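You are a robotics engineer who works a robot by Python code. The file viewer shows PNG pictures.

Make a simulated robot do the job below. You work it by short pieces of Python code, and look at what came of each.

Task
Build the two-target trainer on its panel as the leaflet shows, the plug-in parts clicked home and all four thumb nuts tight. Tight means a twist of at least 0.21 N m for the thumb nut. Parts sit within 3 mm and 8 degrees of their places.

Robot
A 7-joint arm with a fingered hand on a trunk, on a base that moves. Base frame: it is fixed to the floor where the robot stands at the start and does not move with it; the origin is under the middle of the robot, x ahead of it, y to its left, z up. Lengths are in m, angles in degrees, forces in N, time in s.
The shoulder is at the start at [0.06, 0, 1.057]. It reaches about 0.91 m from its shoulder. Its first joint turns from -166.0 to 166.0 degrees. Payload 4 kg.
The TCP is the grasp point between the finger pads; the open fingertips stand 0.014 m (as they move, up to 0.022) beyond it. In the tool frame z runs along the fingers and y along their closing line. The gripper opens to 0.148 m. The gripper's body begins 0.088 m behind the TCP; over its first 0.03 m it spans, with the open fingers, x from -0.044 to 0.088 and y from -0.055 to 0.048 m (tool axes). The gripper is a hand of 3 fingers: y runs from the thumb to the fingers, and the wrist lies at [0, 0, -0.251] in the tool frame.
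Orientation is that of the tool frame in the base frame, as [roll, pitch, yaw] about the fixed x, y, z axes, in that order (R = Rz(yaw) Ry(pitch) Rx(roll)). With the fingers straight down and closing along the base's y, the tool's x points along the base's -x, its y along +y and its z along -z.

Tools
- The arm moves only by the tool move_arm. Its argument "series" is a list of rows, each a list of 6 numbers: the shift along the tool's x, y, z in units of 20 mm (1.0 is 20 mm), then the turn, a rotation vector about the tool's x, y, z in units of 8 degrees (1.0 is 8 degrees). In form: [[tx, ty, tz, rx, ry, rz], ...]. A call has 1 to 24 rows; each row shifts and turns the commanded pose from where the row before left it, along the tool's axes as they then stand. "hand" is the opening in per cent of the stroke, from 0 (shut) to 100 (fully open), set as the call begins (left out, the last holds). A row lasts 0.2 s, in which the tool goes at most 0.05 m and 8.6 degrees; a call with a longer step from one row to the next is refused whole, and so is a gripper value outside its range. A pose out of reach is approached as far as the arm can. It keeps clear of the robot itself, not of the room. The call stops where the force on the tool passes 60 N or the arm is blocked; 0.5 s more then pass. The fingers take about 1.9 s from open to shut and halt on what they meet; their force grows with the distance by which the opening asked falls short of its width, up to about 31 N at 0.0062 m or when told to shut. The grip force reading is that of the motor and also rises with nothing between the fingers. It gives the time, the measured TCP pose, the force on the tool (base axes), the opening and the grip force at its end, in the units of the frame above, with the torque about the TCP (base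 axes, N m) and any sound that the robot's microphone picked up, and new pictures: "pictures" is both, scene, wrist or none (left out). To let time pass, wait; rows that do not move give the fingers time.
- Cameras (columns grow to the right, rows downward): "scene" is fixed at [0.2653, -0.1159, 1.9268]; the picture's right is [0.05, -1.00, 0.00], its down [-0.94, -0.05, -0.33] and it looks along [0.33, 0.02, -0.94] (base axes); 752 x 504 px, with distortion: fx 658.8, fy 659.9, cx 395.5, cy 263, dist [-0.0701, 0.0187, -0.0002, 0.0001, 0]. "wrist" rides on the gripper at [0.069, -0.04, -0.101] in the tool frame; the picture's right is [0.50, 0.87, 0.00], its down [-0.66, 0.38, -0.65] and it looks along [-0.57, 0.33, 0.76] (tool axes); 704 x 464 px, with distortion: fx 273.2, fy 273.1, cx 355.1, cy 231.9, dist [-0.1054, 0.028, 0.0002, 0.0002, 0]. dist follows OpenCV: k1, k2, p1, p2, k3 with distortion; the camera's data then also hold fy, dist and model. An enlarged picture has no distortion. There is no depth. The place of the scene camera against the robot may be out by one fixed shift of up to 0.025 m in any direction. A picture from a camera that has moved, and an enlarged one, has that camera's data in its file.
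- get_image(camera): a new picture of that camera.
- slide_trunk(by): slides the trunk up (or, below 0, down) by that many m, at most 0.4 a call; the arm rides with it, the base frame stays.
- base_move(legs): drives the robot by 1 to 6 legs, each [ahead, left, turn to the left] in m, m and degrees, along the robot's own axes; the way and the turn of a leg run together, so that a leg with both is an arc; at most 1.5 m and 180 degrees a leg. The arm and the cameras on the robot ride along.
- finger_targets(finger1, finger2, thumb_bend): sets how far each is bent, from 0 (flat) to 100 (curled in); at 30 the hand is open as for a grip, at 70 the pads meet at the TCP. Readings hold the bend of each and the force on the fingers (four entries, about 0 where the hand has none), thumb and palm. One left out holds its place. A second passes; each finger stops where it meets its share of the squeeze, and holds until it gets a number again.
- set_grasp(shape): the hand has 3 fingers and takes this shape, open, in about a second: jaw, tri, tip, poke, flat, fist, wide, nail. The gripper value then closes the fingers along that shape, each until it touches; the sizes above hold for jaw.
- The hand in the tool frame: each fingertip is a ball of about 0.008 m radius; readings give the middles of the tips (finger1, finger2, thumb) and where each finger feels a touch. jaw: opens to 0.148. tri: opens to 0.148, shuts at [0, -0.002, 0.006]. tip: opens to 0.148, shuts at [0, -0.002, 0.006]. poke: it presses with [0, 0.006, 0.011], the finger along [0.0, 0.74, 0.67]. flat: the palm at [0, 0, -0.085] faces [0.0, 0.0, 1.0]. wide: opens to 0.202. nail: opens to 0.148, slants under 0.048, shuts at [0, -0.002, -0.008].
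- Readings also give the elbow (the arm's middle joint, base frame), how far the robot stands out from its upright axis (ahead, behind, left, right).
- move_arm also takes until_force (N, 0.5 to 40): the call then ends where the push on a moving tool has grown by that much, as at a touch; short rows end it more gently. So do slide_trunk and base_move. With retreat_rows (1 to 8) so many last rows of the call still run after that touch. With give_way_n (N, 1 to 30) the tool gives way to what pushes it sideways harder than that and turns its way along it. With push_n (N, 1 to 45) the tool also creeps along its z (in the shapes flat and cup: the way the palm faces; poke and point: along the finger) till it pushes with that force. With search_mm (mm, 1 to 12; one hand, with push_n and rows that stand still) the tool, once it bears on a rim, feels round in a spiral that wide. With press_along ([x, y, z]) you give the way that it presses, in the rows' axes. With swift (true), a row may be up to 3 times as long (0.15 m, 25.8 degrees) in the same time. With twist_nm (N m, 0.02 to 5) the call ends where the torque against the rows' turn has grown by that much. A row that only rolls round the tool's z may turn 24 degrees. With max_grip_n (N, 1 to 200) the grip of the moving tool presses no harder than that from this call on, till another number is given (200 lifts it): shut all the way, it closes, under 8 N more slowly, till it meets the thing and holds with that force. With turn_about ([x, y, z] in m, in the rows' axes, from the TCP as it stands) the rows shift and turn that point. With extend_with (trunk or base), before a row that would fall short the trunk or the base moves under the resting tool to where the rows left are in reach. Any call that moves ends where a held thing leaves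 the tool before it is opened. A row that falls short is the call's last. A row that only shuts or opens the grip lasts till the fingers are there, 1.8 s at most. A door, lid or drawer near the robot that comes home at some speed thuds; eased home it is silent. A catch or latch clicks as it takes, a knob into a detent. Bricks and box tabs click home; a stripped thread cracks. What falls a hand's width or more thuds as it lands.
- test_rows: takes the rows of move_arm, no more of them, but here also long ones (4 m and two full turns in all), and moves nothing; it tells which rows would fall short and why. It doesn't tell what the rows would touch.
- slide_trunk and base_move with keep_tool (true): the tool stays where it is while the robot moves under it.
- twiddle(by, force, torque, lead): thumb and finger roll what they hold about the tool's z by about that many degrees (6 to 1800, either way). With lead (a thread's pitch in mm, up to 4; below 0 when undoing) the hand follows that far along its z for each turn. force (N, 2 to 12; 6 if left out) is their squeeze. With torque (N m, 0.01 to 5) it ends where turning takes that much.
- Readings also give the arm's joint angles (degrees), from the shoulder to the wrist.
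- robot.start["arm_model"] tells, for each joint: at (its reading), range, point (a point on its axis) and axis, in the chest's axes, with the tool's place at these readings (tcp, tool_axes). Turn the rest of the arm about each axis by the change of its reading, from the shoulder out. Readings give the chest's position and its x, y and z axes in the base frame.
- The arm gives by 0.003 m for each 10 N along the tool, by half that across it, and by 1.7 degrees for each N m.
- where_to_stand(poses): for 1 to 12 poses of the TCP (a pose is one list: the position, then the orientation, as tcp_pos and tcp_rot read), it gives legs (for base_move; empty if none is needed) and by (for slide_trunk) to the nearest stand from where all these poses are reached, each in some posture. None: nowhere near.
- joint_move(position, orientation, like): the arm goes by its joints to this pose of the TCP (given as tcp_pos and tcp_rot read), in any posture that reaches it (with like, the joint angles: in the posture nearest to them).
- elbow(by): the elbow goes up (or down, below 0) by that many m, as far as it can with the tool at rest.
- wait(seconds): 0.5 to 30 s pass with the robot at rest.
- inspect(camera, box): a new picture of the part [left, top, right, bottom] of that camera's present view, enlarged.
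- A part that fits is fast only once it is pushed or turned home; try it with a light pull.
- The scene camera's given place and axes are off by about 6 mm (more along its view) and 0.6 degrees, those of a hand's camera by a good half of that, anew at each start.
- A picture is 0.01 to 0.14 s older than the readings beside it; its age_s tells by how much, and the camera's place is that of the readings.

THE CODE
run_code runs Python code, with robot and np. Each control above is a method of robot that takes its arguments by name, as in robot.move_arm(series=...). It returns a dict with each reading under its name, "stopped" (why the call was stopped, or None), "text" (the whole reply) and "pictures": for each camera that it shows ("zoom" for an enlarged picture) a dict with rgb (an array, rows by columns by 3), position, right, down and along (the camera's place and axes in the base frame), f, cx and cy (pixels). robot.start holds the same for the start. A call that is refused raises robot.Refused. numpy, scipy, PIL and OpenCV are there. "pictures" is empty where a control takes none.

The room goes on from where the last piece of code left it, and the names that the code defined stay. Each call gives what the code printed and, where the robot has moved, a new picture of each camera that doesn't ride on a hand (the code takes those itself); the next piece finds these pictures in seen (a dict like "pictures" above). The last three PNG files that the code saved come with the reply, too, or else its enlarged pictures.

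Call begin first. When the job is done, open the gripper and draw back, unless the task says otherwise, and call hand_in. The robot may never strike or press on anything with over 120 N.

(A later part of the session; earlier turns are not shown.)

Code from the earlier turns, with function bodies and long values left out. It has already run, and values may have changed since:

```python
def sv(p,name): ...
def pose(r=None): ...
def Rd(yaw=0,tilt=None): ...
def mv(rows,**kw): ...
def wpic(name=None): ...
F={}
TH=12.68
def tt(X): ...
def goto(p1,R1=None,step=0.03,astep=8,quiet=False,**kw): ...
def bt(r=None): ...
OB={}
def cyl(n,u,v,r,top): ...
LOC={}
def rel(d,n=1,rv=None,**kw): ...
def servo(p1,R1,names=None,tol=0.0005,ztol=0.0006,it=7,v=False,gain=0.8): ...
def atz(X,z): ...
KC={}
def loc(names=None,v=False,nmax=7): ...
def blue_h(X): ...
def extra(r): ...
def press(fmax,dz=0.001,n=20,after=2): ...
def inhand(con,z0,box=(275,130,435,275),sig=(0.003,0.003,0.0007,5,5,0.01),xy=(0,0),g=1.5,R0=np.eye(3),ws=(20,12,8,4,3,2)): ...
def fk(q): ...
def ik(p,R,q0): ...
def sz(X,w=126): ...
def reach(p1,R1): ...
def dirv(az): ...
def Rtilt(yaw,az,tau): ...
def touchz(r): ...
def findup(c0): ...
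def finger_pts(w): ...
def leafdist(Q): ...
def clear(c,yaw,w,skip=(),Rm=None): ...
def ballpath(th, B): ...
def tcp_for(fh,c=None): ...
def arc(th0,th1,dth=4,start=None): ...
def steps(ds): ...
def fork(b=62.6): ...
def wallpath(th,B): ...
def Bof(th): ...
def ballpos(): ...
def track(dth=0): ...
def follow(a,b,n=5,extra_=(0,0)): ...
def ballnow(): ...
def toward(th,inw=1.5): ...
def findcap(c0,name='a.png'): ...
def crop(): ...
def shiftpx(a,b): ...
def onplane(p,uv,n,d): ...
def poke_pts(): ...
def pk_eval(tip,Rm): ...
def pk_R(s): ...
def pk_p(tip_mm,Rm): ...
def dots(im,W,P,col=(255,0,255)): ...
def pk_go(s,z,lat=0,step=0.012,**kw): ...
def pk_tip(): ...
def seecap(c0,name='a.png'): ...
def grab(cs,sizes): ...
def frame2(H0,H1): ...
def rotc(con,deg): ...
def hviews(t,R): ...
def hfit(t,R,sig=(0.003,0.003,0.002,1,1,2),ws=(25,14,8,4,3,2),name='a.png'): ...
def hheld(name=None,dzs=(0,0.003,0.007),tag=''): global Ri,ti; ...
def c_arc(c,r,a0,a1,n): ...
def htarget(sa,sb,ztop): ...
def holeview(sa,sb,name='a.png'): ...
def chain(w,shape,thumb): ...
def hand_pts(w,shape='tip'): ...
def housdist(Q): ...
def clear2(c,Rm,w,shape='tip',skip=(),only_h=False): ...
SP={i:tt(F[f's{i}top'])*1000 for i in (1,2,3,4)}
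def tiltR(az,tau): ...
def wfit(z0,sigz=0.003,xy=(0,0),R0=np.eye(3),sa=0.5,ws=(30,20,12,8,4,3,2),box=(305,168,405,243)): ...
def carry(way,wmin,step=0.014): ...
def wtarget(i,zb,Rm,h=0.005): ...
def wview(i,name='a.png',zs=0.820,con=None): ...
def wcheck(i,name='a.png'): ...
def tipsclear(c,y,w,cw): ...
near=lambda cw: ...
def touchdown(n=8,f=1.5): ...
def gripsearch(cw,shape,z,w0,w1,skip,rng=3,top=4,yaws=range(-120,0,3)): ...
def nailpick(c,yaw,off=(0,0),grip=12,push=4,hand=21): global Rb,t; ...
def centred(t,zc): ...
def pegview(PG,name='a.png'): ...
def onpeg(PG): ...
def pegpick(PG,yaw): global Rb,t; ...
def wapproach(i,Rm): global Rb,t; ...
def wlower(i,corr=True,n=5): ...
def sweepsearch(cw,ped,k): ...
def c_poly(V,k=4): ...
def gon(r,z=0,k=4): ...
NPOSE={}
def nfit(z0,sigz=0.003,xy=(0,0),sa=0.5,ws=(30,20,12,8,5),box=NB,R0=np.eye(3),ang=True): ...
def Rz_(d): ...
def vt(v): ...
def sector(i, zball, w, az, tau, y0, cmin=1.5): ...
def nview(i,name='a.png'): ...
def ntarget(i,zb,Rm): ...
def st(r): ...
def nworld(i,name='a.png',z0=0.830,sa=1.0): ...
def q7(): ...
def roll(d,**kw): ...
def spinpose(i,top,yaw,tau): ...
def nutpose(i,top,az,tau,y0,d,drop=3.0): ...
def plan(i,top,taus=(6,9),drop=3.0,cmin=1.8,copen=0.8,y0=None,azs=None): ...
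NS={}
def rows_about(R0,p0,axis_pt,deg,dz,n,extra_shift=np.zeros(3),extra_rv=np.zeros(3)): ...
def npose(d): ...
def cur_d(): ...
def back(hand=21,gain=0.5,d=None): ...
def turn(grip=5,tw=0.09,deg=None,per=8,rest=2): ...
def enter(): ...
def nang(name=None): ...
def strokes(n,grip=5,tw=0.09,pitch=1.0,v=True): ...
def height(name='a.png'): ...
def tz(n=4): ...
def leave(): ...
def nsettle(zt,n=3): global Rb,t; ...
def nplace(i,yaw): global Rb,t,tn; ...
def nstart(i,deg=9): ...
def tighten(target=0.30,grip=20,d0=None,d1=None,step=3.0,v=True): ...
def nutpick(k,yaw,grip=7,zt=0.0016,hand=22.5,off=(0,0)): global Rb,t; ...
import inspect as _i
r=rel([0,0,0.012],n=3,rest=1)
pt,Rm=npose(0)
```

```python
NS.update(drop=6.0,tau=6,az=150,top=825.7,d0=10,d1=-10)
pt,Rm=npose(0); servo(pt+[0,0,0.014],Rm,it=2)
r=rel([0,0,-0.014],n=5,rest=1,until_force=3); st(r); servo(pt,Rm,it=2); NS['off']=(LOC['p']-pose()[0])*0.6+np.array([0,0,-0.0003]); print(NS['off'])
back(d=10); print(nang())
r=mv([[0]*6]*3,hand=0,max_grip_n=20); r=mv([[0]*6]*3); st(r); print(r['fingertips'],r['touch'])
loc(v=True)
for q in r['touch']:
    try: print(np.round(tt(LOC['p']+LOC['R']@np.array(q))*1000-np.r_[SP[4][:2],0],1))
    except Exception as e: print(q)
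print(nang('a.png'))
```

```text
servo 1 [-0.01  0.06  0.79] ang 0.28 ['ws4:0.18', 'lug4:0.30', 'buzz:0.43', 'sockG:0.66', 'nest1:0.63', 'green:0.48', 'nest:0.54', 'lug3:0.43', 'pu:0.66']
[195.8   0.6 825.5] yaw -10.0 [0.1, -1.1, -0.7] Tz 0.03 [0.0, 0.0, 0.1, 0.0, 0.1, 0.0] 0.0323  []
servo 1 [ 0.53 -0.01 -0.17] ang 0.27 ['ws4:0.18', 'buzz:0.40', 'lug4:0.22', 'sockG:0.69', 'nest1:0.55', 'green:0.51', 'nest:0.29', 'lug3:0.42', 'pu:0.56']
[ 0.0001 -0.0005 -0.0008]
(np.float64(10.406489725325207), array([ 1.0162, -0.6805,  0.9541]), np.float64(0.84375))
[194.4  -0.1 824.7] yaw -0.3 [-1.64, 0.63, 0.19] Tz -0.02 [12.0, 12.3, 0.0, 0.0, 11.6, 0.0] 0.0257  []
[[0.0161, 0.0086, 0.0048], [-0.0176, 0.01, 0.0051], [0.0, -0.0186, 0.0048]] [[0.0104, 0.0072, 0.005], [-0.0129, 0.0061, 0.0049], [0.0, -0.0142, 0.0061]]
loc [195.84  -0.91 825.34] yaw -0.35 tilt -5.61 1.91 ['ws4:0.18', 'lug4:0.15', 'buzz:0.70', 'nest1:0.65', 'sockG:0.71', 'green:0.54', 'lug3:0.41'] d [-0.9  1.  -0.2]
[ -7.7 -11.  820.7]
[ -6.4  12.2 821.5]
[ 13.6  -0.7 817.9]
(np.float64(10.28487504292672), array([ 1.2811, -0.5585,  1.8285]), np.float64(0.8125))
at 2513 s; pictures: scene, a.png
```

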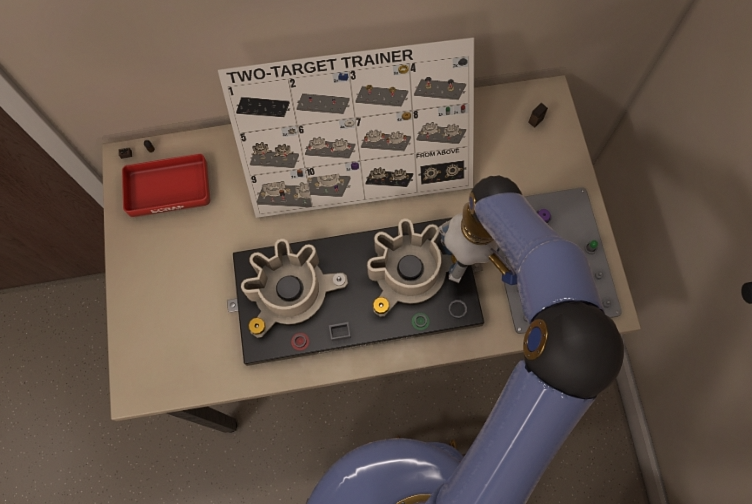

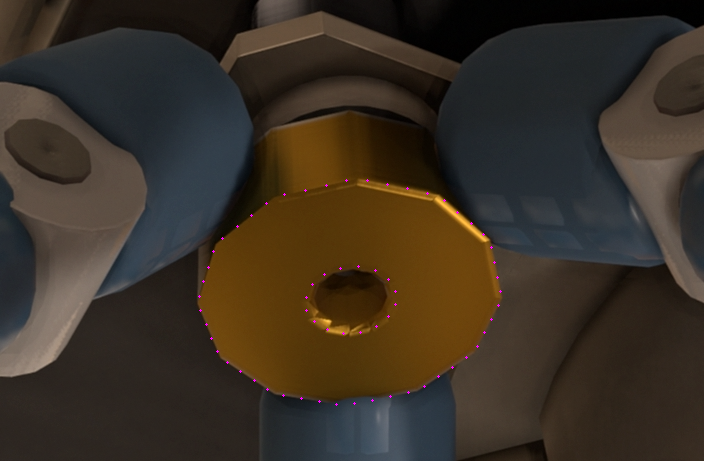

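```python
def tighten2(target=0.29,grip=20,d0=None,d1=None,step=3.0,hand=21):
    back(d=d0,gain=0.8,hand=hand); p,R=pose(); e=npose(cur_d())[0]-(p+NS['off'])
    if np.linalg.norm(e)>0.002: print('recentre',np.round(e*1000,1)); rel(e*0.8,rest=1)
    a0,off0,_=nang()
    r=mv([[0]*6]*4,hand=0,max_grip_n=grip); T0,F_,r=tz(2); log=['%.0f:%.3f'%(cur_d(),T0)]
    d1=NS['d1'] if d1 is None else d1; Tm=0; Tp=0
    while cur_d()-1.0>d1:
        pc,Rc=npose(cur_d()); s=min(step if Tm<target-0.04 else 2.0,cur_d()-d1)
        sh=np.array([F_[0],F_[1],0])*0.00006*(np.hypot(F_[0],F_[1])>1.5)
        r=mv(rows_about(Rc,pc,F[f"s{NS['i']}top"],-s,0,1,sh),twist_nm=0.2); ex=extra(r)
        Tm,F_,r=tz(5 if Tm>0.2 else 3); log.append('%.0f:%.3f'%(cur_d(),Tm)+(str(ex) if ex else '')); Tp=max(Tp,Tm)
        if np.linalg.norm(F_)>8: print(' '.join(log)); mv([[0]*6]*2,hand=hand); raise RuntimeError(f"side force {F_} {r['joint angles']}")
        if Tm<Tp-0.05 or min(r['finger forces'][0],r['finger forces'][1],r['finger forces'][4])<4: log.append('SLIP'); break
        if Tm>target:
            Tm=tz(8)[0]; log.append('confirm %.3f'%Tm)
            if Tm>target-0.012: break
    print(' '.join(log),F_,r['gripper_force'],r['finger forces'])
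    back(d=d0,hand=hand); a1=nang()[0]; print('   nut angle %.1f -> %.1f, turned %.1f (mod 30)'%(a0,a1,(a0-a1+5)%30-5),np.round(off0,1))
    return Tm
mv([[0]*6]*2,hand=21)
for k in range(2):
    Tm=tighten2()
    if Tm>0.278: break
print(nang('a.png'))
```

```text
10:-0.071 7:-0.024 4:0.006 1:0.096 -2:0.163 -4:0.236 -8:-0.034 SLIP [-1.1  3.6  0.7] 20.2 [18.6, 17.5, 0.0, 0.1, 8.5, 0.0]
   nut angle 9.8 -> 6.5, turned 3.3 (mod 30) [-0.2 -0.9  0.5]
11:0.084 8:0.179 5:0.209 1:0.105 SLIP [2.4 0.5 0.2] 19.9 [21.7, 14.7, 0.1, 0.1, 19.8, 0.1]
   nut angle 6.5 -> 6.6, turned -0.1 (mod 30) [-0.2 -1.1 -0.5]
(np.float64(6.19866431763618), array([ 0.2661, -1.4286, -1.6955]), np.float64(0.78125))
at 2543 s; pictures: scene, a.png
```

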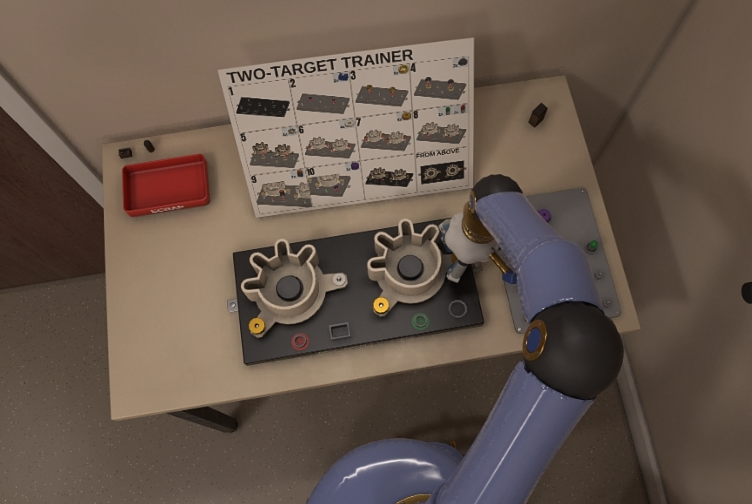

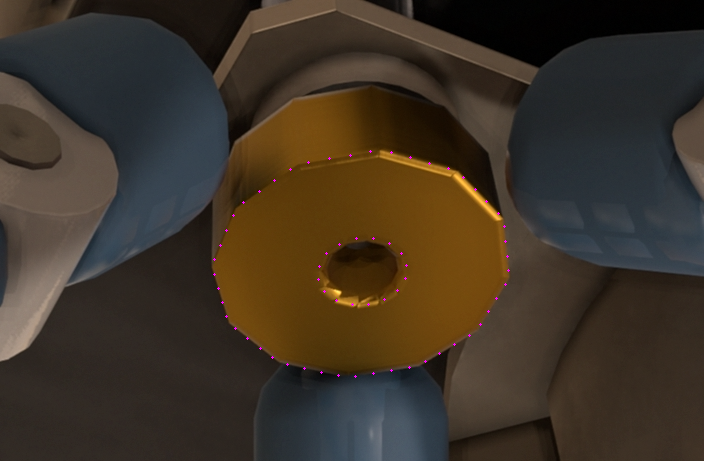

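```python
NS.update(drop=5.4,tau=7,az=140,top=825.7,d0=12,d1=-10)
print([(d,round(clear2(tt(npose(d)[0])*1000,npose(d)[1],22.5,only_h=True),1),round(clear2(tt(npose(d)[0])*1000,npose(d)[1],29.5,only_h=True),1)) for d in (-10,0,10,12,13,14)])
back(d=0); servo(*npose(0),it=3); NS['off']=(LOC['p']-pose()[0])*0.6+np.array([0,0,-0.0003]); print(NS['off'])
Tm=tighten2(grip=30,hand=20.3,step=2.5)
print(nang('a.png'))
```

```text
[(-10, 3.4, 2.6), (0, 9.3, 8.0), (10, 4.0, 2.1), (12, 3.2, 1.1), (13, 2.8, 0.7), (14, 2.4, 0.3)]
servo 2 [ 0.24 -0.25  0.67] ang 0.29 ['ws4:0.15', 'buzz:0.42', 'lug4:0.20', 'sockG:0.67', 'nest1:0.60', 'green:0.48', 'nest:0.31', 'lug3:0.45', 'pu:0.70']
[ 0.     -0.0003 -0.0005]
12:0.091 10:0.135 8:0.120 5:0.162 3:0.251 1:0.260 -1:0.253 -3:0.255 -5:0.265 -7:0.281 -9:0.298 confirm 0.291 [-1.9  2.7  0. ] 30.2 [20.8, 36.0, 0.0, 0.1, 27.7, 0.0]
   nut angle 6.6 -> 23.0, turned 13.6 (mod 30) [1.  0.2 0.4]
(np.float64(22.45287454515228), array([ 1.196 , -0.1468,  2.346 ]), np.float64(0.828125))
at 2585 s; pictures: scene, a.png
```

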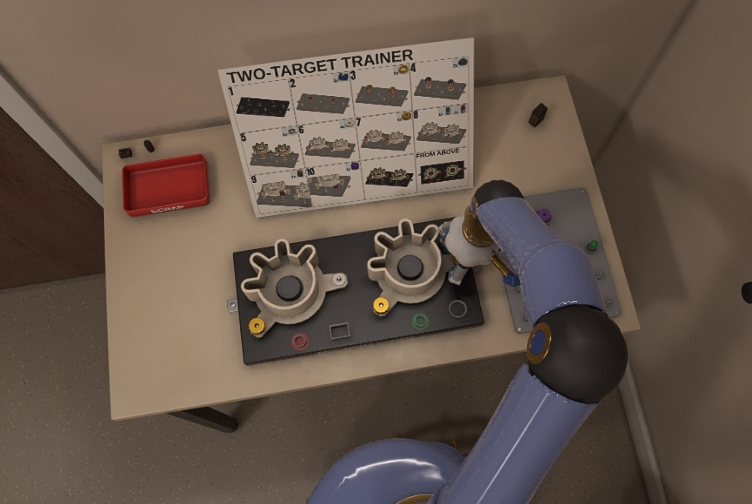

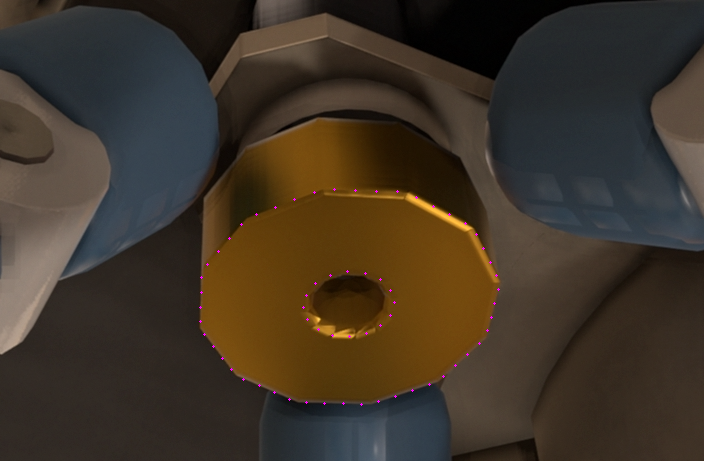

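```python
leave(); cyl('nut4',SP[4][0],SP[4][1],14,826); KC.pop('ws4',None)
print(OB.keys())
for top,drop,taus in ((825.7,5.0,(0,4,7,9)),(830,3.0,(0,6,9,12))):
  for tau in taus:
    out=[]
    for yaw in range(-28,14,3):
        best=(-99,0)
        for az in (range(0,360,15) if tau else [0]):
            Rm=Rtilt(yaw,az,tau); c=tt(atz(F['s2top'],(top-drop)/1000)-0.006*Rm[:,2])*1000
            best=max(best,(round(clear2(c,Rm,24,only_h=True),1),az))
        out.append('%d:%.1f(%d)'%(yaw,*best))
    print(top,tau,' '.join(out))
```

```text
nut 4 [  0.41  -0.   826.14] z on axis 825.91 tilt [2.  1.3] ang 24.3 0.86
dict_keys(['tray', 'panel', 'table', 'nest1', 'nest2', 'pu', 'nestpu', 'orange', 'nestor', 'ledR', 'ledG', 'nestR', 'nestG', 'nutD', 'ped00', 'peg00', 'ped10', 'peg10', 'ped01', 'peg01', 'ped11', 'peg11', 'ped02', 'peg02', 'ped12', 'peg12', 'ped03', 'peg03', 'ped13', 'peg13', 'stud1', 'spacer1', 'stud2', 'spacer2', 'stud3', 'spacer3', 'stud4', 'spacer4', 'sockR', 'sockG', 'rect', 'buzz', 'burnt', 'leafbase', 'lugL', 'lugR', 'scrap', 'wash1', 'wash2', 'wash3', 'wash4', 'nut1', 'nut3', 'nut4'])
825.7 0 -28:-5.9(0) -25:-3.9(0) -22:-1.8(0) -19:0.4(0) -16:1.1(0) -13:-0.5(0) -10:-1.9(0) -7:-2.8(0) -4:-3.4(0) -1:-3.8(0) 2:-3.7(0) 5:-3.6(0) 8:-4.4(0) 11:-4.8(0)
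825.7 4 -28:-3.1(180) -25:-1.2(180) -22:0.9(165) -19:2.4(120) -16:2.9(75) -13:3.1(30) -10:1.9(15) -7:0.7(30) -4:-0.5(45) -1:-1.6(45) 2:-2.0(60) 5:-2.6(75) 8:-2.9(90) 11:-2.5(90)
825.7 7 -28:-1.0(165) -25:0.9(165) -22:2.8(150) -19:3.1(105) -16:3.4(90) -13:4.1(60) -10:3.0(45) -7:1.4(60) -4:0.5(60) -1:-0.6(60) 2:-1.8(60) 5:-1.8(75) 8:-1.6(75) 11:-1.9(75)
825.7 9 -28:0.3(165) -25:2.1(165) -22:3.5(135) -19:4.0(105) -16:4.2(90) -13:4.6(60) -10:3.9(60) -7:2.5(60) -4:0.9(60) -1:-0.4(60) 2:-1.3(75) 5:-1.3(75) 8:-1.0(75) 11:-1.0(75)
830 0 -28:-4.1(0) -25:-2.4(0) -22:-0.5(0) -19:1.5(0) -16:3.6(0) -13:2.8(0) -10:1.6(0) -7:0.8(0) -4:0.2(0) -1:-0.0(0) 2:-0.2(0) 5:-1.3(0) 8:-2.0(0) 11:-2.4(0)
830 6 -28:-0.6(180) -25:1.1(180) -22:3.0(165) -19:4.0(120) -16:4.8(90) -13:5.1(60) -10:5.1(45) -7:3.9(60) -4:3.0(60) -1:1.6(75) 2:1.5(75) 5:1.0(75) 8:0.6(90) 11:1.1(90)
830 9 -28:1.1(165) -25:2.8(165) -22:3.9(135) -19:4.6(120) -16:5.4(90) -13:6.2(75) -10:6.3(60) -7:4.7(60) -4:3.3(60) -1:2.5(75) 2:2.3(75) 5:2.0(75) 8:1.6(75) 11:1.3(75)
830 12 -28:2.7(180) -25:4.1(150) -22:5.0(135) -19:5.4(105) -16:6.1(90) -13:6.8(75) -10:6.4(60) -7:4.9(75) -4:4.1(75) -1:3.5(75) 2:3.2(75) 5:3.2(75) 8:2.7(75) 11:2.4(75)
at 2588 s; pictures: scene, a.png
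```

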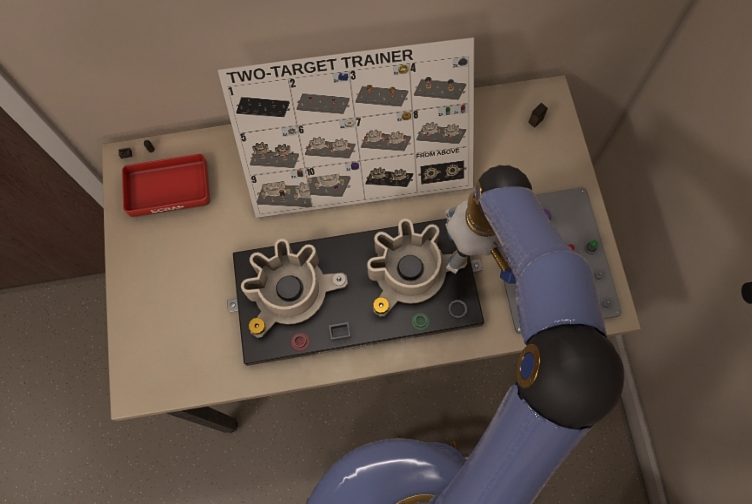

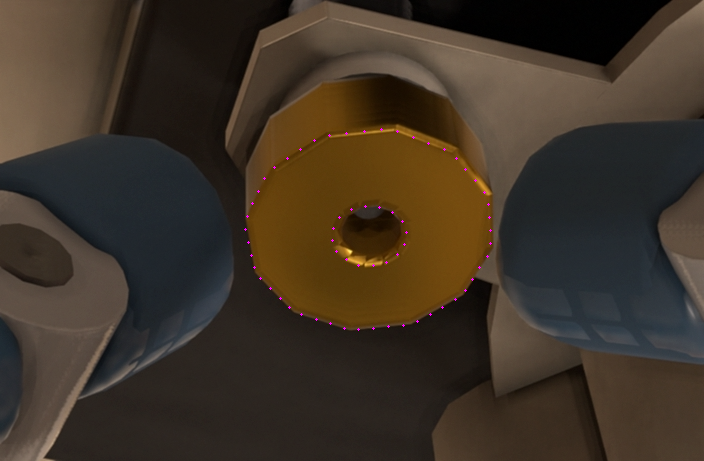

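```python
p,R=pose(); print(np.round(tt(p)*1000,1))
goto(atz(p,0.90),Rd(TH-10),quiet=True)
print(np.round(tt(NPOSE['D'][0])*1000,1), clear2(np.r_[tt(NPOSE['D'][0])[:2]*1000+[0,1.5],781],Rd(TH-87),33,skip=('nutD',)))
r=goto(atz(NPOSE['D'][0],0.89),Rd(TH-87),quiet=True); bt(r); print(r['joint angles'])
nutpick('D',-87,off=(0,1.5)); OB.pop('nutD')
```

```text
[196.8  -0.5 882. ]
[ 329.9 -110.9  777.7] (2.2, 'tray')
t=2591.2 T=[ 330.9 -109.8  891.8] yaw-TH=-87.2 tilt=(0.1,0.1) F=(0.0,-0.4,-1.1) Tq=[0.01, 0.01, 0.0] w=0.0305 g=0.0 q7=-37.1 stop=None
[46.5, 27.8, 9.3, 105.8, -6.0, 46.7, -37.1]
loc [ 333.66 -109.7   822.3 ] yaw -87.04 tilt 0.17 -0.04 ['pd10:0.30', 'pd11:0.19', 'pd00:0.12', 'pd01:0.26', 'pd12:0.21', 'pd03:0.28'] d [0.4 0.5 0.5]
nut [ 1.67 -1.62 25.54] axis [-0.7  0.4] ang 0.5 0.78
nut [ 0.4  -1.14 20.31] axis [-0.6 -0.4] ang 1.1 0.8
nut [-0.34 -0.64 11.98] axis [-0.6 -0.4] ang 0.9 0.8
nut [-0.58 -1.35  6.03] axis [-0.6 -0.3] ang 0.7 0.77
nut [ 0.14 -1.69  2.43] axis [-0.7  0.2] ang 0.6 0.75
nut [ 0.18 -1.82  1.1 ] axis [-0.7  0.3] ang 0.3 0.75
t=2599.7 T=[ 327.7 -111.   782.6] yaw-TH=-87.0 tilt=(0.1,-0.5) F=(-0.1,0.7,-0.3) Tq=[0.0, 0.0, -0.01] w=0.0321 g=0.1 q7=-33.4 stop=None | mean force: [0.16, -0.15, 0.08]
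[0.1, 0.0, 0.0, 0.1, 0.0, 0.0]
t=2601.0 T=[ 327.7 -111.   782.5] yaw-TH=-87.0 tilt=(0.1,-0.5) F=(-0.7,0.2,0.3) Tq=[-0.01, 0.01, 0.0] w=0.0231 g=4.8 q7=-33.4 stop=None | mean force: [0.1, -0.18, -0.17] | touch: [[0.0119, 0.0072, 0.0061], [-0.0127, 0.0061, 0.0076], [-0.0008, -0.0149, 0.0059]]
nut [ 0.27 -1.78  0.93] axis [ 2.3 -0.1] ang 0.4 0.72
t=2602.4 T=[ 326.8 -110.7  798.8] yaw-TH=-87.0 tilt=(0.2,-0.5) F=(0.3,0.0,-0.8) Tq=[0.0, -0.01, 0.04] w=0.0229 g=5.1 q7=-33.7 stop=None | touch: [[0.0109, 0.0064, 0.0063], [-0.0132, 0.0057, 0.0055], [-0.0013, -0.0149, 0.0066]]
nut [ 0.62 -2.12  1.01] axis [0.5 1.2] ang 29.7 0.75
at 2602 s; pictures: scene, b.png
```

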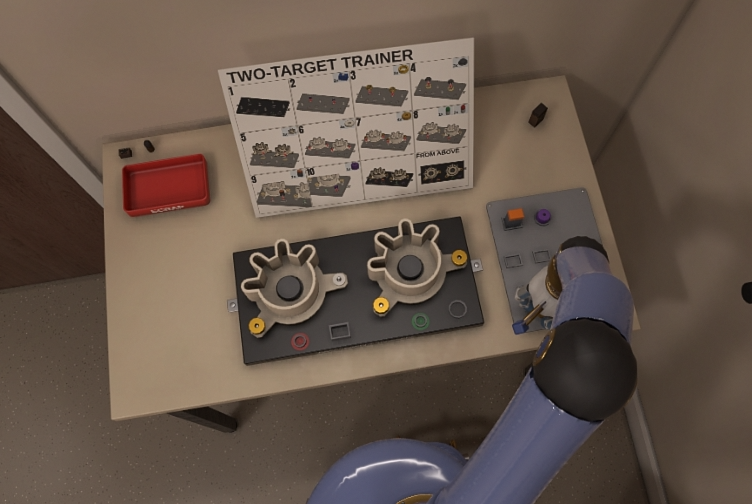

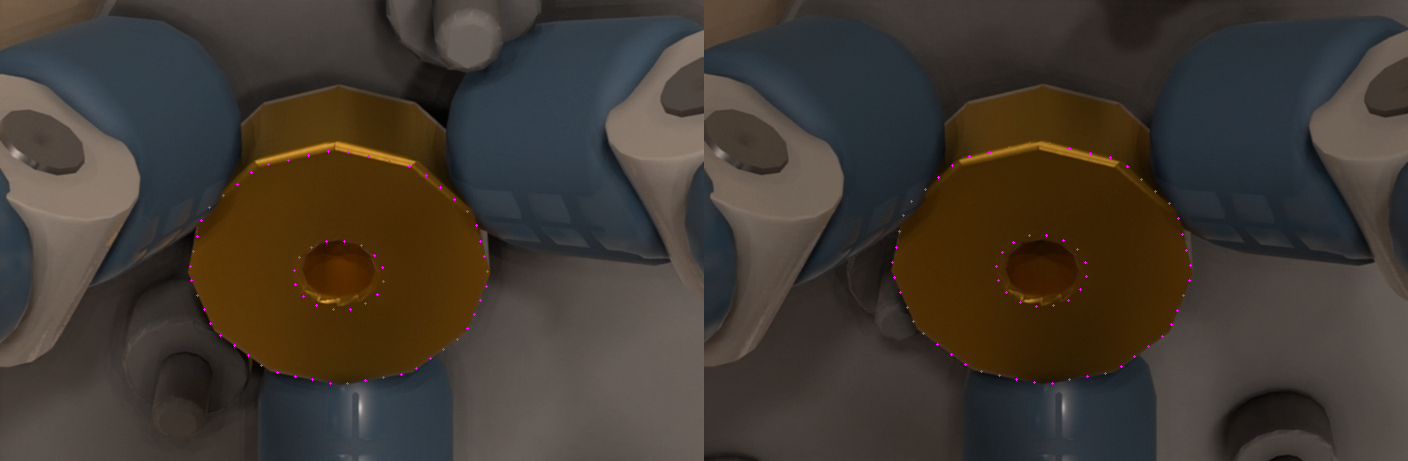

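```python
carry([(327,-110,830,-87),(327,-110,860,-80),(310,-100,887,-65),(270,-90,887,-50),(220,-85,887,-35),(170,-85,887,-22),(110,-85,887,-14.5),(50,-80,887,-14.5),(0,-50,887,-14.5),(-19.5,0,887,-14.5)],0.02)
print([ (z_,clear2(np.r_[SP[2][:2],z_],Rd(TH-14.5),23.5,only_h=True)) for z_ in (870,860,850,840,835,831.5)])
t,Rb,im=nfit(0.001,sa=3,sigz=0.001); sv(im,'a.png'); wpic('w.png'); loc(v=True)
```

```text
t=2614.6 T=[-18.1   0.3 888.6] yaw-TH=-14.1 tilt=(-0.0,-0.2) F=(0.6,0.9,-0.3) Tq=[-0.04, -0.02, 0.01] w=0.0232 g=5.3 q7=-50.0 stop=None | touch: [[0.0114, 0.0068, 0.0058], [-0.012, 0.0072, 0.0071], [0.001, -0.0139, 0.0054]]
[(870, 16.3), (860, 11.5), (850, 7.7), (840, 5.9), (835, 4.5), (831.5, 2.7)]
nut [ 0.95 -1.03  1.21] axis [ 0.8 -1.1] ang 29.2 0.72
loc [-17.02   0.47 888.06] yaw -14.30 tilt -0.11 -0.17 ['st2:0.33', 'lug3:0.38', 'ws2:0.62', 'rect:0.34', 'lug2:0.59', 'sockR:0.73', 'red:0.69', 'lug1:0.32'] d [-0.   0.1 -0.6]
at 2615 s; pictures: scene, a.png, w.png
```

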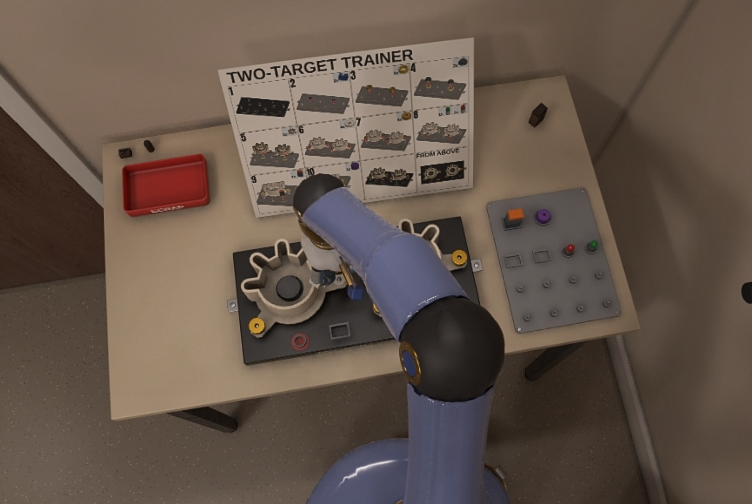

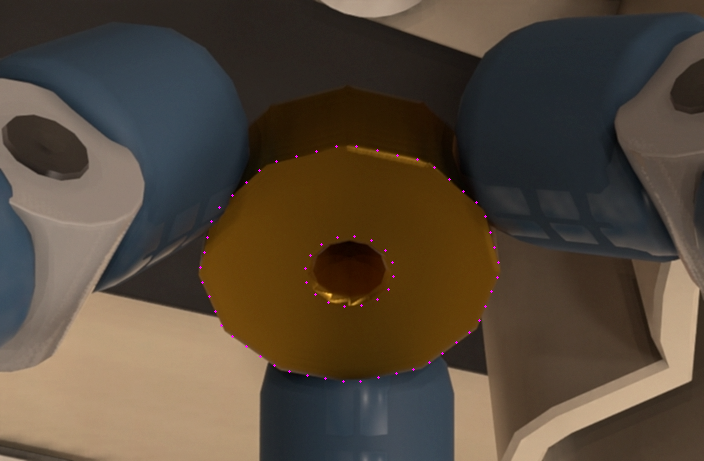

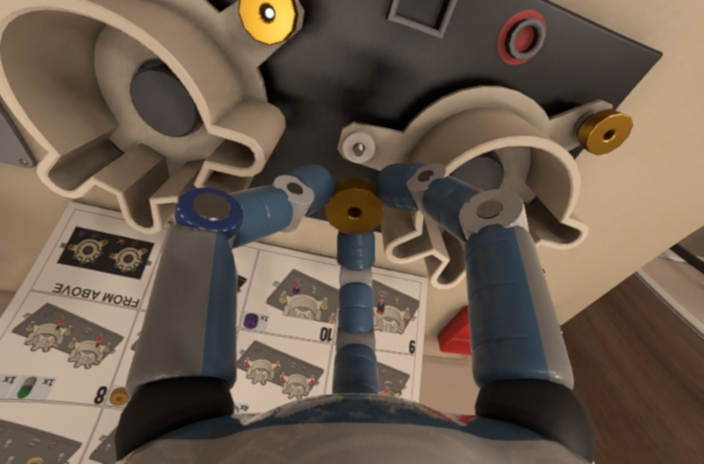

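```python
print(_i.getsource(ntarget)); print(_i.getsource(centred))
Rn_=Rd(TH-14.5)
r=rel(atz(F['s2top'],0.855)-LOC['p'],n=6,rest=1,until_force=3); st(r); servo(atz(F['s2top'],0.855),Rn_,it=2)
nplace(2,-14.5)
```

```text
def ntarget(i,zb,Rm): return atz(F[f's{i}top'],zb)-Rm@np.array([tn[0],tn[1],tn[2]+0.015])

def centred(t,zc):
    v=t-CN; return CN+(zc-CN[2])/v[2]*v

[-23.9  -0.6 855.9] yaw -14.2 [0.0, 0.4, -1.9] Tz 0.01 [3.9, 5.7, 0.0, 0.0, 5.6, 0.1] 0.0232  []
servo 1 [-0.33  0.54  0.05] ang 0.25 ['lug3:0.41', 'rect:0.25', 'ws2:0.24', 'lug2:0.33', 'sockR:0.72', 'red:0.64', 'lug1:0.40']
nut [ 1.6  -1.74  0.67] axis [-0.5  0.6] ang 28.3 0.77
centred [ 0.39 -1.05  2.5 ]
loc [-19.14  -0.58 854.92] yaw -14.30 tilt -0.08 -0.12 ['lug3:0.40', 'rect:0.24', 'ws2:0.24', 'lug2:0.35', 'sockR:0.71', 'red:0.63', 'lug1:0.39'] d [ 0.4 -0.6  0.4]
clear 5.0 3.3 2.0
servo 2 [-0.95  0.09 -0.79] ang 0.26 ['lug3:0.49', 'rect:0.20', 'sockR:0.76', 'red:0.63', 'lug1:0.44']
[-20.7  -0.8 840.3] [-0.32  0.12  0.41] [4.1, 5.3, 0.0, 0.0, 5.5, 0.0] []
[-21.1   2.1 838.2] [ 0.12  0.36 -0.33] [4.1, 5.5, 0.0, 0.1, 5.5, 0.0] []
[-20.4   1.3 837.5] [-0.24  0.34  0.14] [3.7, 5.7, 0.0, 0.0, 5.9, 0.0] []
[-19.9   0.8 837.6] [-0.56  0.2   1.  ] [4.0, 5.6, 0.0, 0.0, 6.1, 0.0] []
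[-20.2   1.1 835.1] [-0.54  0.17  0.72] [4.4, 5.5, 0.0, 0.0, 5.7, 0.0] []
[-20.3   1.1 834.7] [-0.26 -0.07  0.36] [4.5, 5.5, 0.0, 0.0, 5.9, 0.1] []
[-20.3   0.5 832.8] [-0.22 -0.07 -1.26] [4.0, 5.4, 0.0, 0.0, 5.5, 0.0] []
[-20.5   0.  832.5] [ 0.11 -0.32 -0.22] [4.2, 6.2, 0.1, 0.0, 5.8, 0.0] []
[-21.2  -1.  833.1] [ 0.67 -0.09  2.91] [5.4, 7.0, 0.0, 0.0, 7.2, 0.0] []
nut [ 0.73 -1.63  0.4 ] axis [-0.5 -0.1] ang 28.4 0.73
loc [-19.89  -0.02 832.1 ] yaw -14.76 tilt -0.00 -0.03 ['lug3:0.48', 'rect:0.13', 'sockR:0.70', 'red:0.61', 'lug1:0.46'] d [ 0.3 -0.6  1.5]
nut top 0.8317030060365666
at 2629 s; pictures: scene, b.png, a.png
```

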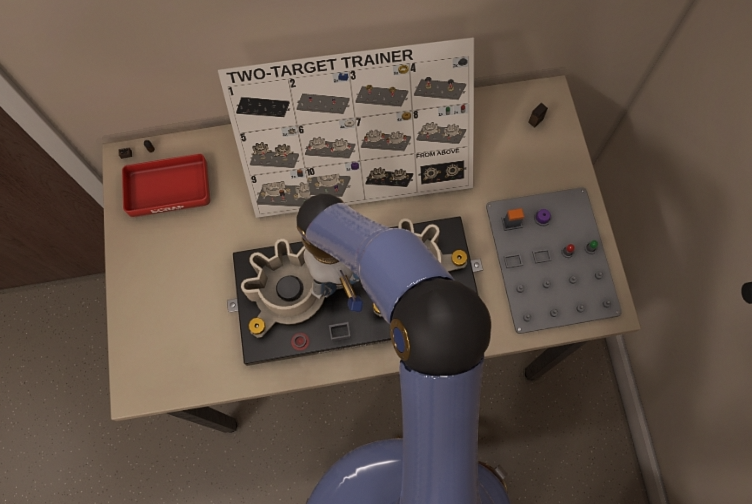

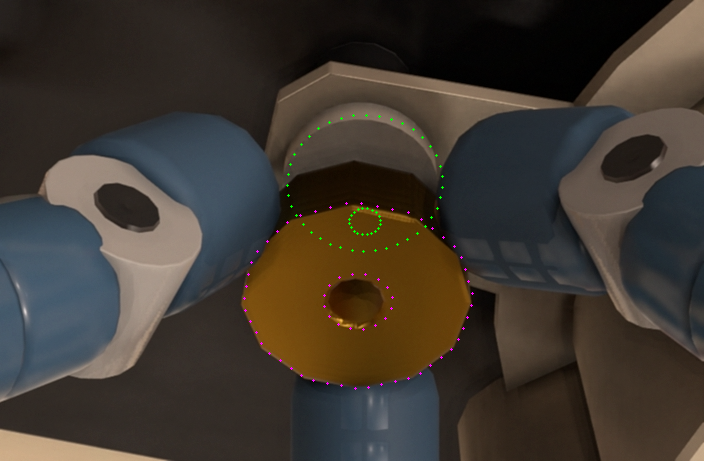

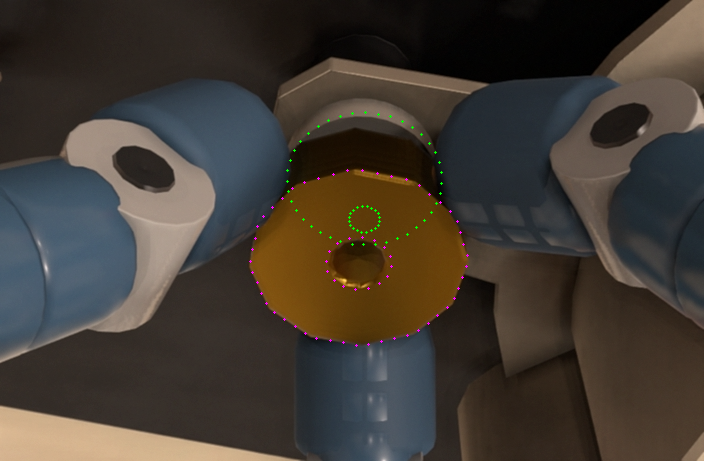

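```python
r=mv([[0,0,0,0,0,4/2/8]]*2+[[0]*6]*2); st(r)
r=rel([0,0,0.0008],rest=1); r=mv([[0]*6]*2,hand=20.5); st(r)
r=rel([0,0,0.028],n=5,rv=[0,0,np.radians(4)],rest=1); st(r); nworld(2,'a.png',sa=3); loc(v=True); wpic('w.png')
```

```text
[-20.4   0.7 832.1] yaw -18.3 [-0.84, 0.16, 1.31] Tz 0.0 [4.1, 4.7, 0.0, 0.0, 5.4, 0.0] 0.0232  []
[-20.4   0.9 832. ] yaw -18.3 [-0.48, -0.05, 0.58] Tz 0.01 [0.0, 0.0, 0.0, 0.0, 0.0, 0.0] 0.0283  []
[-20.1   1.  859. ] yaw -14.5 [-0.1, -0.8, -0.3] Tz -0.02 [0.0, 0.1, 0.1, 0.0, 0.0, 0.1] 0.0284  []
nut 2 [  0.85  -0.92 832.08] z on axis 830.20 tilt [ 0.  -0.7] ang 29.7 0.78
loc [-18.68   0.66 859.96] yaw -14.37 tilt 0.00 0.08 ['lug3:0.52', 'rect:0.20', 'sockR:0.70', 'red:0.66', 'lug1:0.45'] d [ 0.9 -0.8  1.3]
at 2633 s; pictures: scene, a.png, w.png
```

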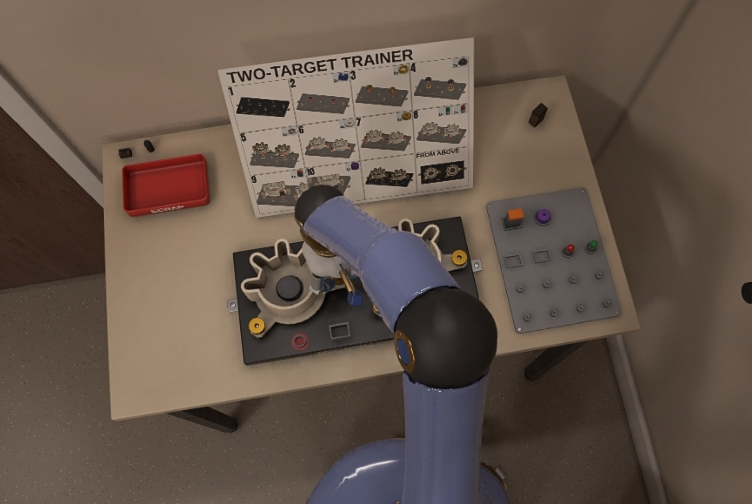

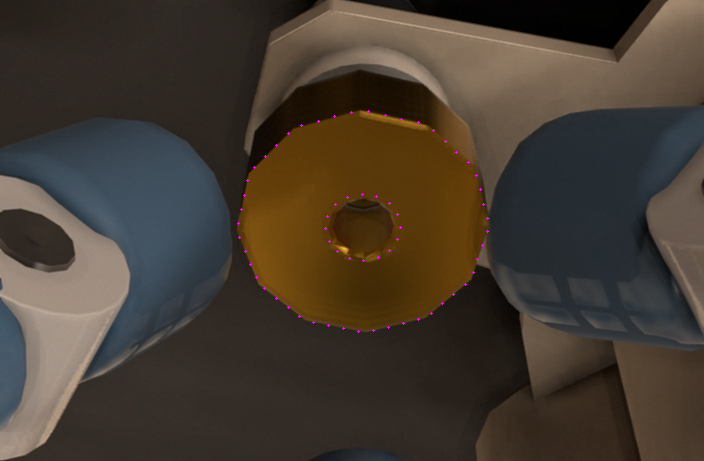

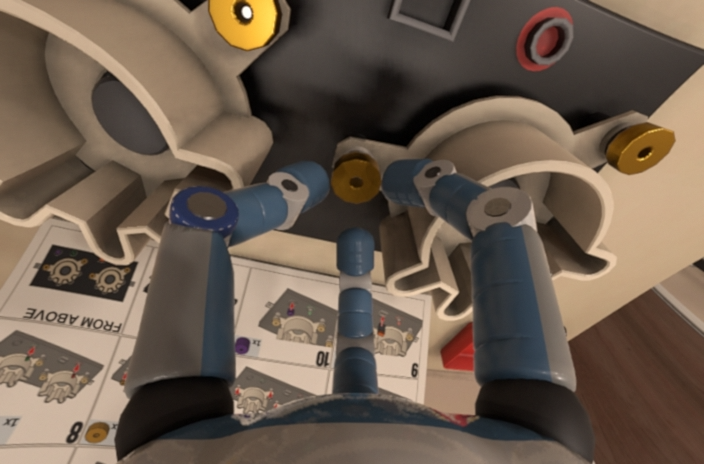

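```python
def sect(top,az,tau,drop,y0=-10,cmin=1.6,copen=0.3,wo=29.5):
    ds=np.arange(-20,31,1); ok=[]
    for d in ds:
        p_,R_=nutpose(2,top,az,tau,y0,d,drop); c=tt(p_)*1000
        ok.append(clear2(c,R_,24,only_h=True)>=cmin and clear2(c,R_,wo,only_h=True)>=copen)
    best=(0,0,0); s=None
    for k,o in enumerate(ok+[False]):
        if o and s is None: s=k
        if not o and s is not None: best=max(best,(k-1-s,int(ds[k-1]),int(ds[s]))); s=None
    return best
for top in (830.2,829,828,827,826):
    for tau,drop in ((9,2.8),(11,3.0),(13,3.2)):
        print(top,tau,drop,[(az,sect(top,az,tau,drop)) for az in (45,60,75,90,105)])
```

```text
830.2 9 2.8 [(45, (12, 7, -5)), (60, (21, 15, -6)), (75, (16, 8, -8)), (90, (12, 3, -9)), (105, (10, -1, -11))]
830.2 11 3.0 [(45, (10, 6, -4)), (60, (33, 27, -6)), (75, (17, 9, -8)), (90, (13, 3, -10)), (105, (11, -1, -12))]
830.2 13 3.2 [(45, (9, 6, -3)), (60, (32, 26, -6)), (75, (18, 10, -8)), (90, (13, 3, -10)), (105, (11, -1, -12))]
829 9 2.8 [(45, (10, 6, -4)), (60, (17, 11, -6)), (75, (14, 6, -8)), (90, (10, 1, -9)), (105, (9, -2, -11))]
829 11 3.0 [(45, (9, 5, -4)), (60, (32, 26, -6)), (75, (15, 7, -8)), (90, (12, 2, -10)), (105, (10, -2, -12))]
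829 13 3.2 [(45, (8, 5, -3)), (60, (31, 25, -6)), (75, (16, 8, -8)), (90, (12, 2, -10)), (105, (11, -1, -12))]
828 9 2.8 [(45, (9, 5, -4)), (60, (16, 10, -6)), (75, (12, 5, -7)), (90, (10, 1, -9)), (105, (9, -2, -11))]
828 11 3.0 [(45, (8, 4, -4)), (60, (19, 13, -6)), (75, (14, 6, -8)), (90, (11, 1, -10)), (105, (10, -2, -12))]
828 13 3.2 [(45, (7, 4, -3)), (60, (31, 25, -6)), (75, (15, 7, -8)), (90, (12, 2, -10)), (105, (10, -2, -12))]
827 9 2.8 [(45, (8, 4, -4)), (60, (15, 9, -6)), (75, (11, 4, -7)), (90, (9, 0, -9)), (105, (8, -3, -11))]
827 11 3.0 [(45, (7, 3, -4)), (60, (17, 11, -6)), (75, (12, 5, -7)), (90, (11, 1, -10)), (105, (8, -3, -11))]
827 13 3.2 [(45, (6, 3, -3)), (60, (20, 15, -5)), (75, (14, 6, -8)), (90, (11, 1, -10)), (105, (10, -2, -12))]
826 9 2.8 [(45, (7, 3, -4)), (60, (14, 8, -6)), (75, (10, 3, -7)), (90, (8, -1, -9)), (105, (7, -4, -11))]
826 11 3.0 [(45, (5, 2, -3)), (60, (15, 10, -5)), (75, (11, 4, -7)), (90, (9, 0, -9)), (105, (8, -3, -11))]
826 13 3.2 [(45, (5, 2, -3)), (60, (18, 13, -5)), (75, (13, 5, -8)), (90, (11, 1, -10)), (105, (10, -2, -12))]
at 2633 s; pictures: none, as the robot has not moved
```

```python
KC.pop('ws2',None)
back.__defaults__=(20.4,0.5,None)
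NS.clear(); NS.update(i=2,top=830.2,az=61,tau=11.5,y0=-10,d0=18,d1=-6,mid=0,tot=0,drop=3.0)
print([(d,clear2(tt(npose(d)[0])*1000,npose(d)[1],24,only_h=True),clear2(tt(npose(d)[0])*1000,npose(d)[1],30,only_h=True)) for d in (-6,0,6,12,18)])
print([clear2(tt(npose(0)[0])*1000+[0,0,dz],npose(0)[1],31,only_h=True) for dz in (28,20,12,6,0)])
enter(); height(None); r=strokes(15); height(); print(NS['tot'], r['joint angles'])
```

```text
[(-6, 2.0, 1.7), (0, 6.6, 5.2), (6, 4.5, 2.8), (12, 3.4, 1.3), (18, 2.8, 0.9)]
[10.3, 8.7, 8.0, 6.7, 4.9]
servo 1 [ 0.21  0.28 -0.62] ang 0.33 ['rect:0.34', 'lug3:0.29', 'lug2:0.33', 'sockR:0.77', 'red:0.65', 'lug1:0.32']
servo 1 [-0.   -0.36  0.04] ang 0.23 ['rect:0.31', 'lug3:0.31', 'lug2:0.28', 'sockR:0.75', 'red:0.66', 'lug1:0.28']
[-20.7  -0.5 834.2] yaw -9.6 [0.1, 0.6, 0.8] Tz -0.02 [0.0, 0.1, 0.0, 0.1, 0.0, 0.1] 0.0295  []
off [-0.     -0.0004 -0.001 ]
nut 2 [  0.25  -1.48 830.49] z on axis 829.02 tilt [-0.2 -0.6] ang 29.5 0.83
0 24 [-20.4  -1.9 833.2] [0.48, 0.85, -0.13] 0.04 [3.6, 3.1, 3.5] 0.0224 []
1 24 [-21.8  -0.5 833.3] [0.34, -0.15, 0.28] 0.04 [4.3, 4.0, 4.2] 0.0253 []
2 24 [-19.2  -1.2 833.9] [0.13, 1.53, 0.08] 0.0 [5.0, 3.2, 5.0] 0.0256 []
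3 25 [-21.1  -1.  832. ] [-0.22, 0.54, 0.49] 0.07 [2.8, 2.7, 3.2] 0.0259 []
4 24 [-20.9  -0.3 833.8] [0.55, 0.17, 0.07] 0.05 [2.7, 2.5, 3.4] 0.0241 []
5 24 [-21.6  -1.1 835.1] [0.24, 0.61, 0.19] 0.01 [5.0, 4.6, 5.6] 0.0227 []
6 24 [-20.   -1.1 833.7] [-0.03, -1.03, 0.9] 0.05 [3.4, 3.7, 3.1] 0.0239 []
7 24 [-20.3  -0.3 832.9] [0.75, -0.22, -0.05] 0.01 [5.2, 5.2, 5.4] 0.0225 []
8 24 [-20.4  -0.3 833. ] [0.06, 0.48, 0.01] 0.06 [5.5, 4.8, 5.0] 0.0222 []
9 24 [-21.3  -0.6 834.2] [-1.07, -0.46, -0.1] 0.02 [3.9, 4.4, 3.9] 0.0256 []
10 24 [-20.6  -0.6 834.5] [0.02, 1.7, 0.66] 0.02 [4.6, 3.3, 4.5] 0.0244 []
11 24 [-21.4  -2.2 832.7] [0.4, 0.39, 0.06] 0.04 [4.7, 4.0, 4.6] 0.0247 []
12 25 [-18.9  -1.  832.3] [-0.31, 0.93, 0.1] 0.02 [5.7, 3.7, 5.5] 0.0227 []
13 24 [-19.3  -1.2 834.4] [0.45, 0.37, 0.94] 0.03 [4.5, 4.4, 4.0] 0.024 []
14 25 [-20.8  -0.2 833.3] [2.15, -1.98, -0.08] 0.08 [4.7, 6.1, 4.7] 0.0212 []
nut 2 [  0.34  -1.3  830.17] z on axis 828.83 tilt [-0.3 -0.9] ang 13.0 0.84
359.91612871398587 [0.7, 33.3, 17.4, 112.6, -35.6, 32.6, -30.7]
at 2700 s; pictures: scene, a.png
```

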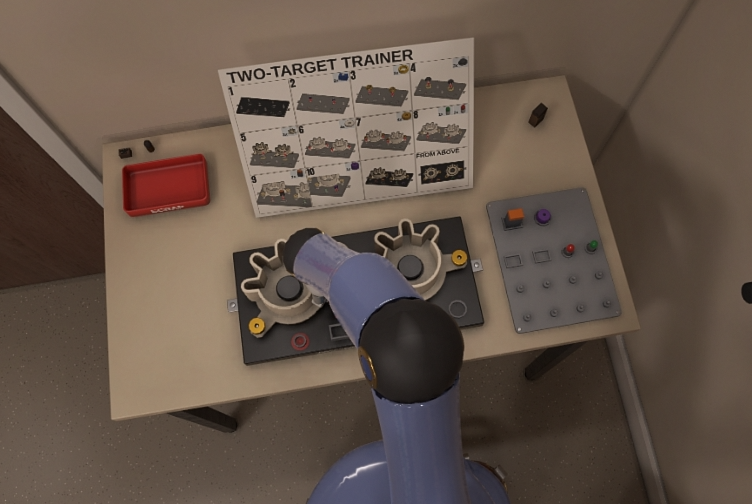

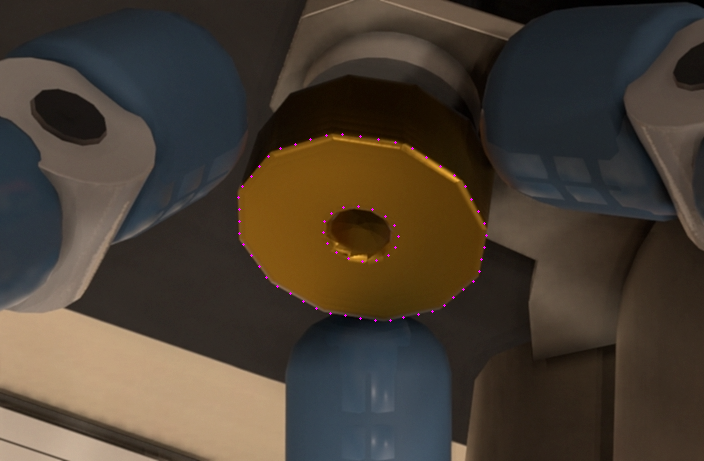

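```python
NS['top']=829.6; NS['d0']=16
r=strokes(16,v=False); height(None); height(); print(NS['tot'],NS['top'], r['stopped'])
```

```text
nut 2 [  0.27  -1.3  828.98] z on axis 827.63 tilt [-0.1 -0.9] ang 18.4 0.84
nut 2 [  0.14  -1.27 828.67] z on axis 827.42 tilt [-0.1 -0.8] ang 18.8 0.86
712.3199181926788 828.6211005847814 None
at 2766 s; pictures: scene, a.png
```

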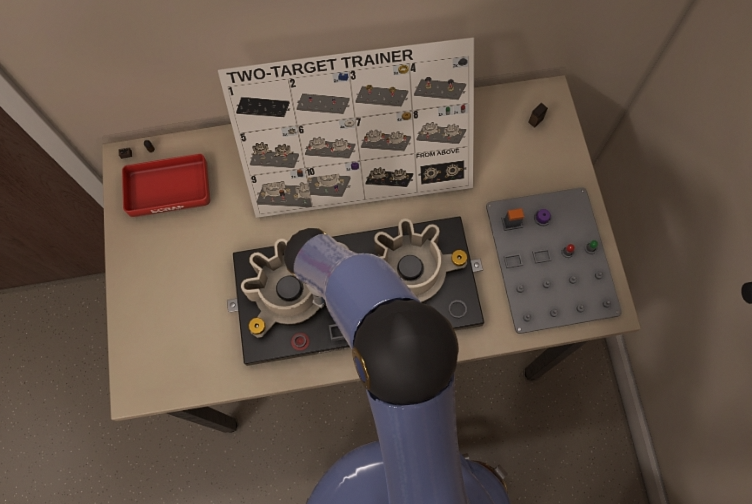

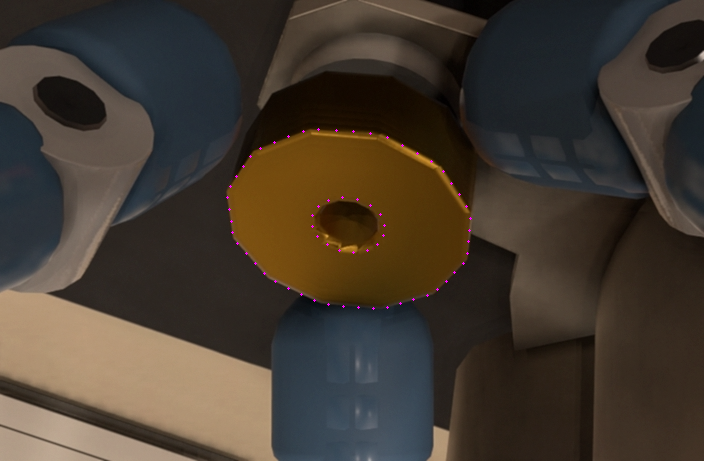

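```python
NS['top']=828.3; NS['d0']=13
r=strokes(20,v=False); height(None); print(NS['tot'],NS['top'], r['stopped'])
if not r['stopped']:
    NS['d0']=11
    r=strokes(20,v=False); height(); print(NS['tot'],NS['top'], r['stopped'])
```

```text
nut 2 [  0.64  -1.16 828.73] z on axis 827.48 tilt [-0.1 -0.9] ang 5.7 0.86
1091.9017063795823 827.2456061439252 None
touch while open [0.1, 1.2, 0.1, 0.0, 0.1, 0.0]
nut 2 [ -0.03  -1.16 826.67] z on axis 825.55 tilt [-0.1 -0.5] ang 6.6 0.8
1430.4653927051286 826.3051514596875 None
at 2928 s; pictures: scene, a.png
```

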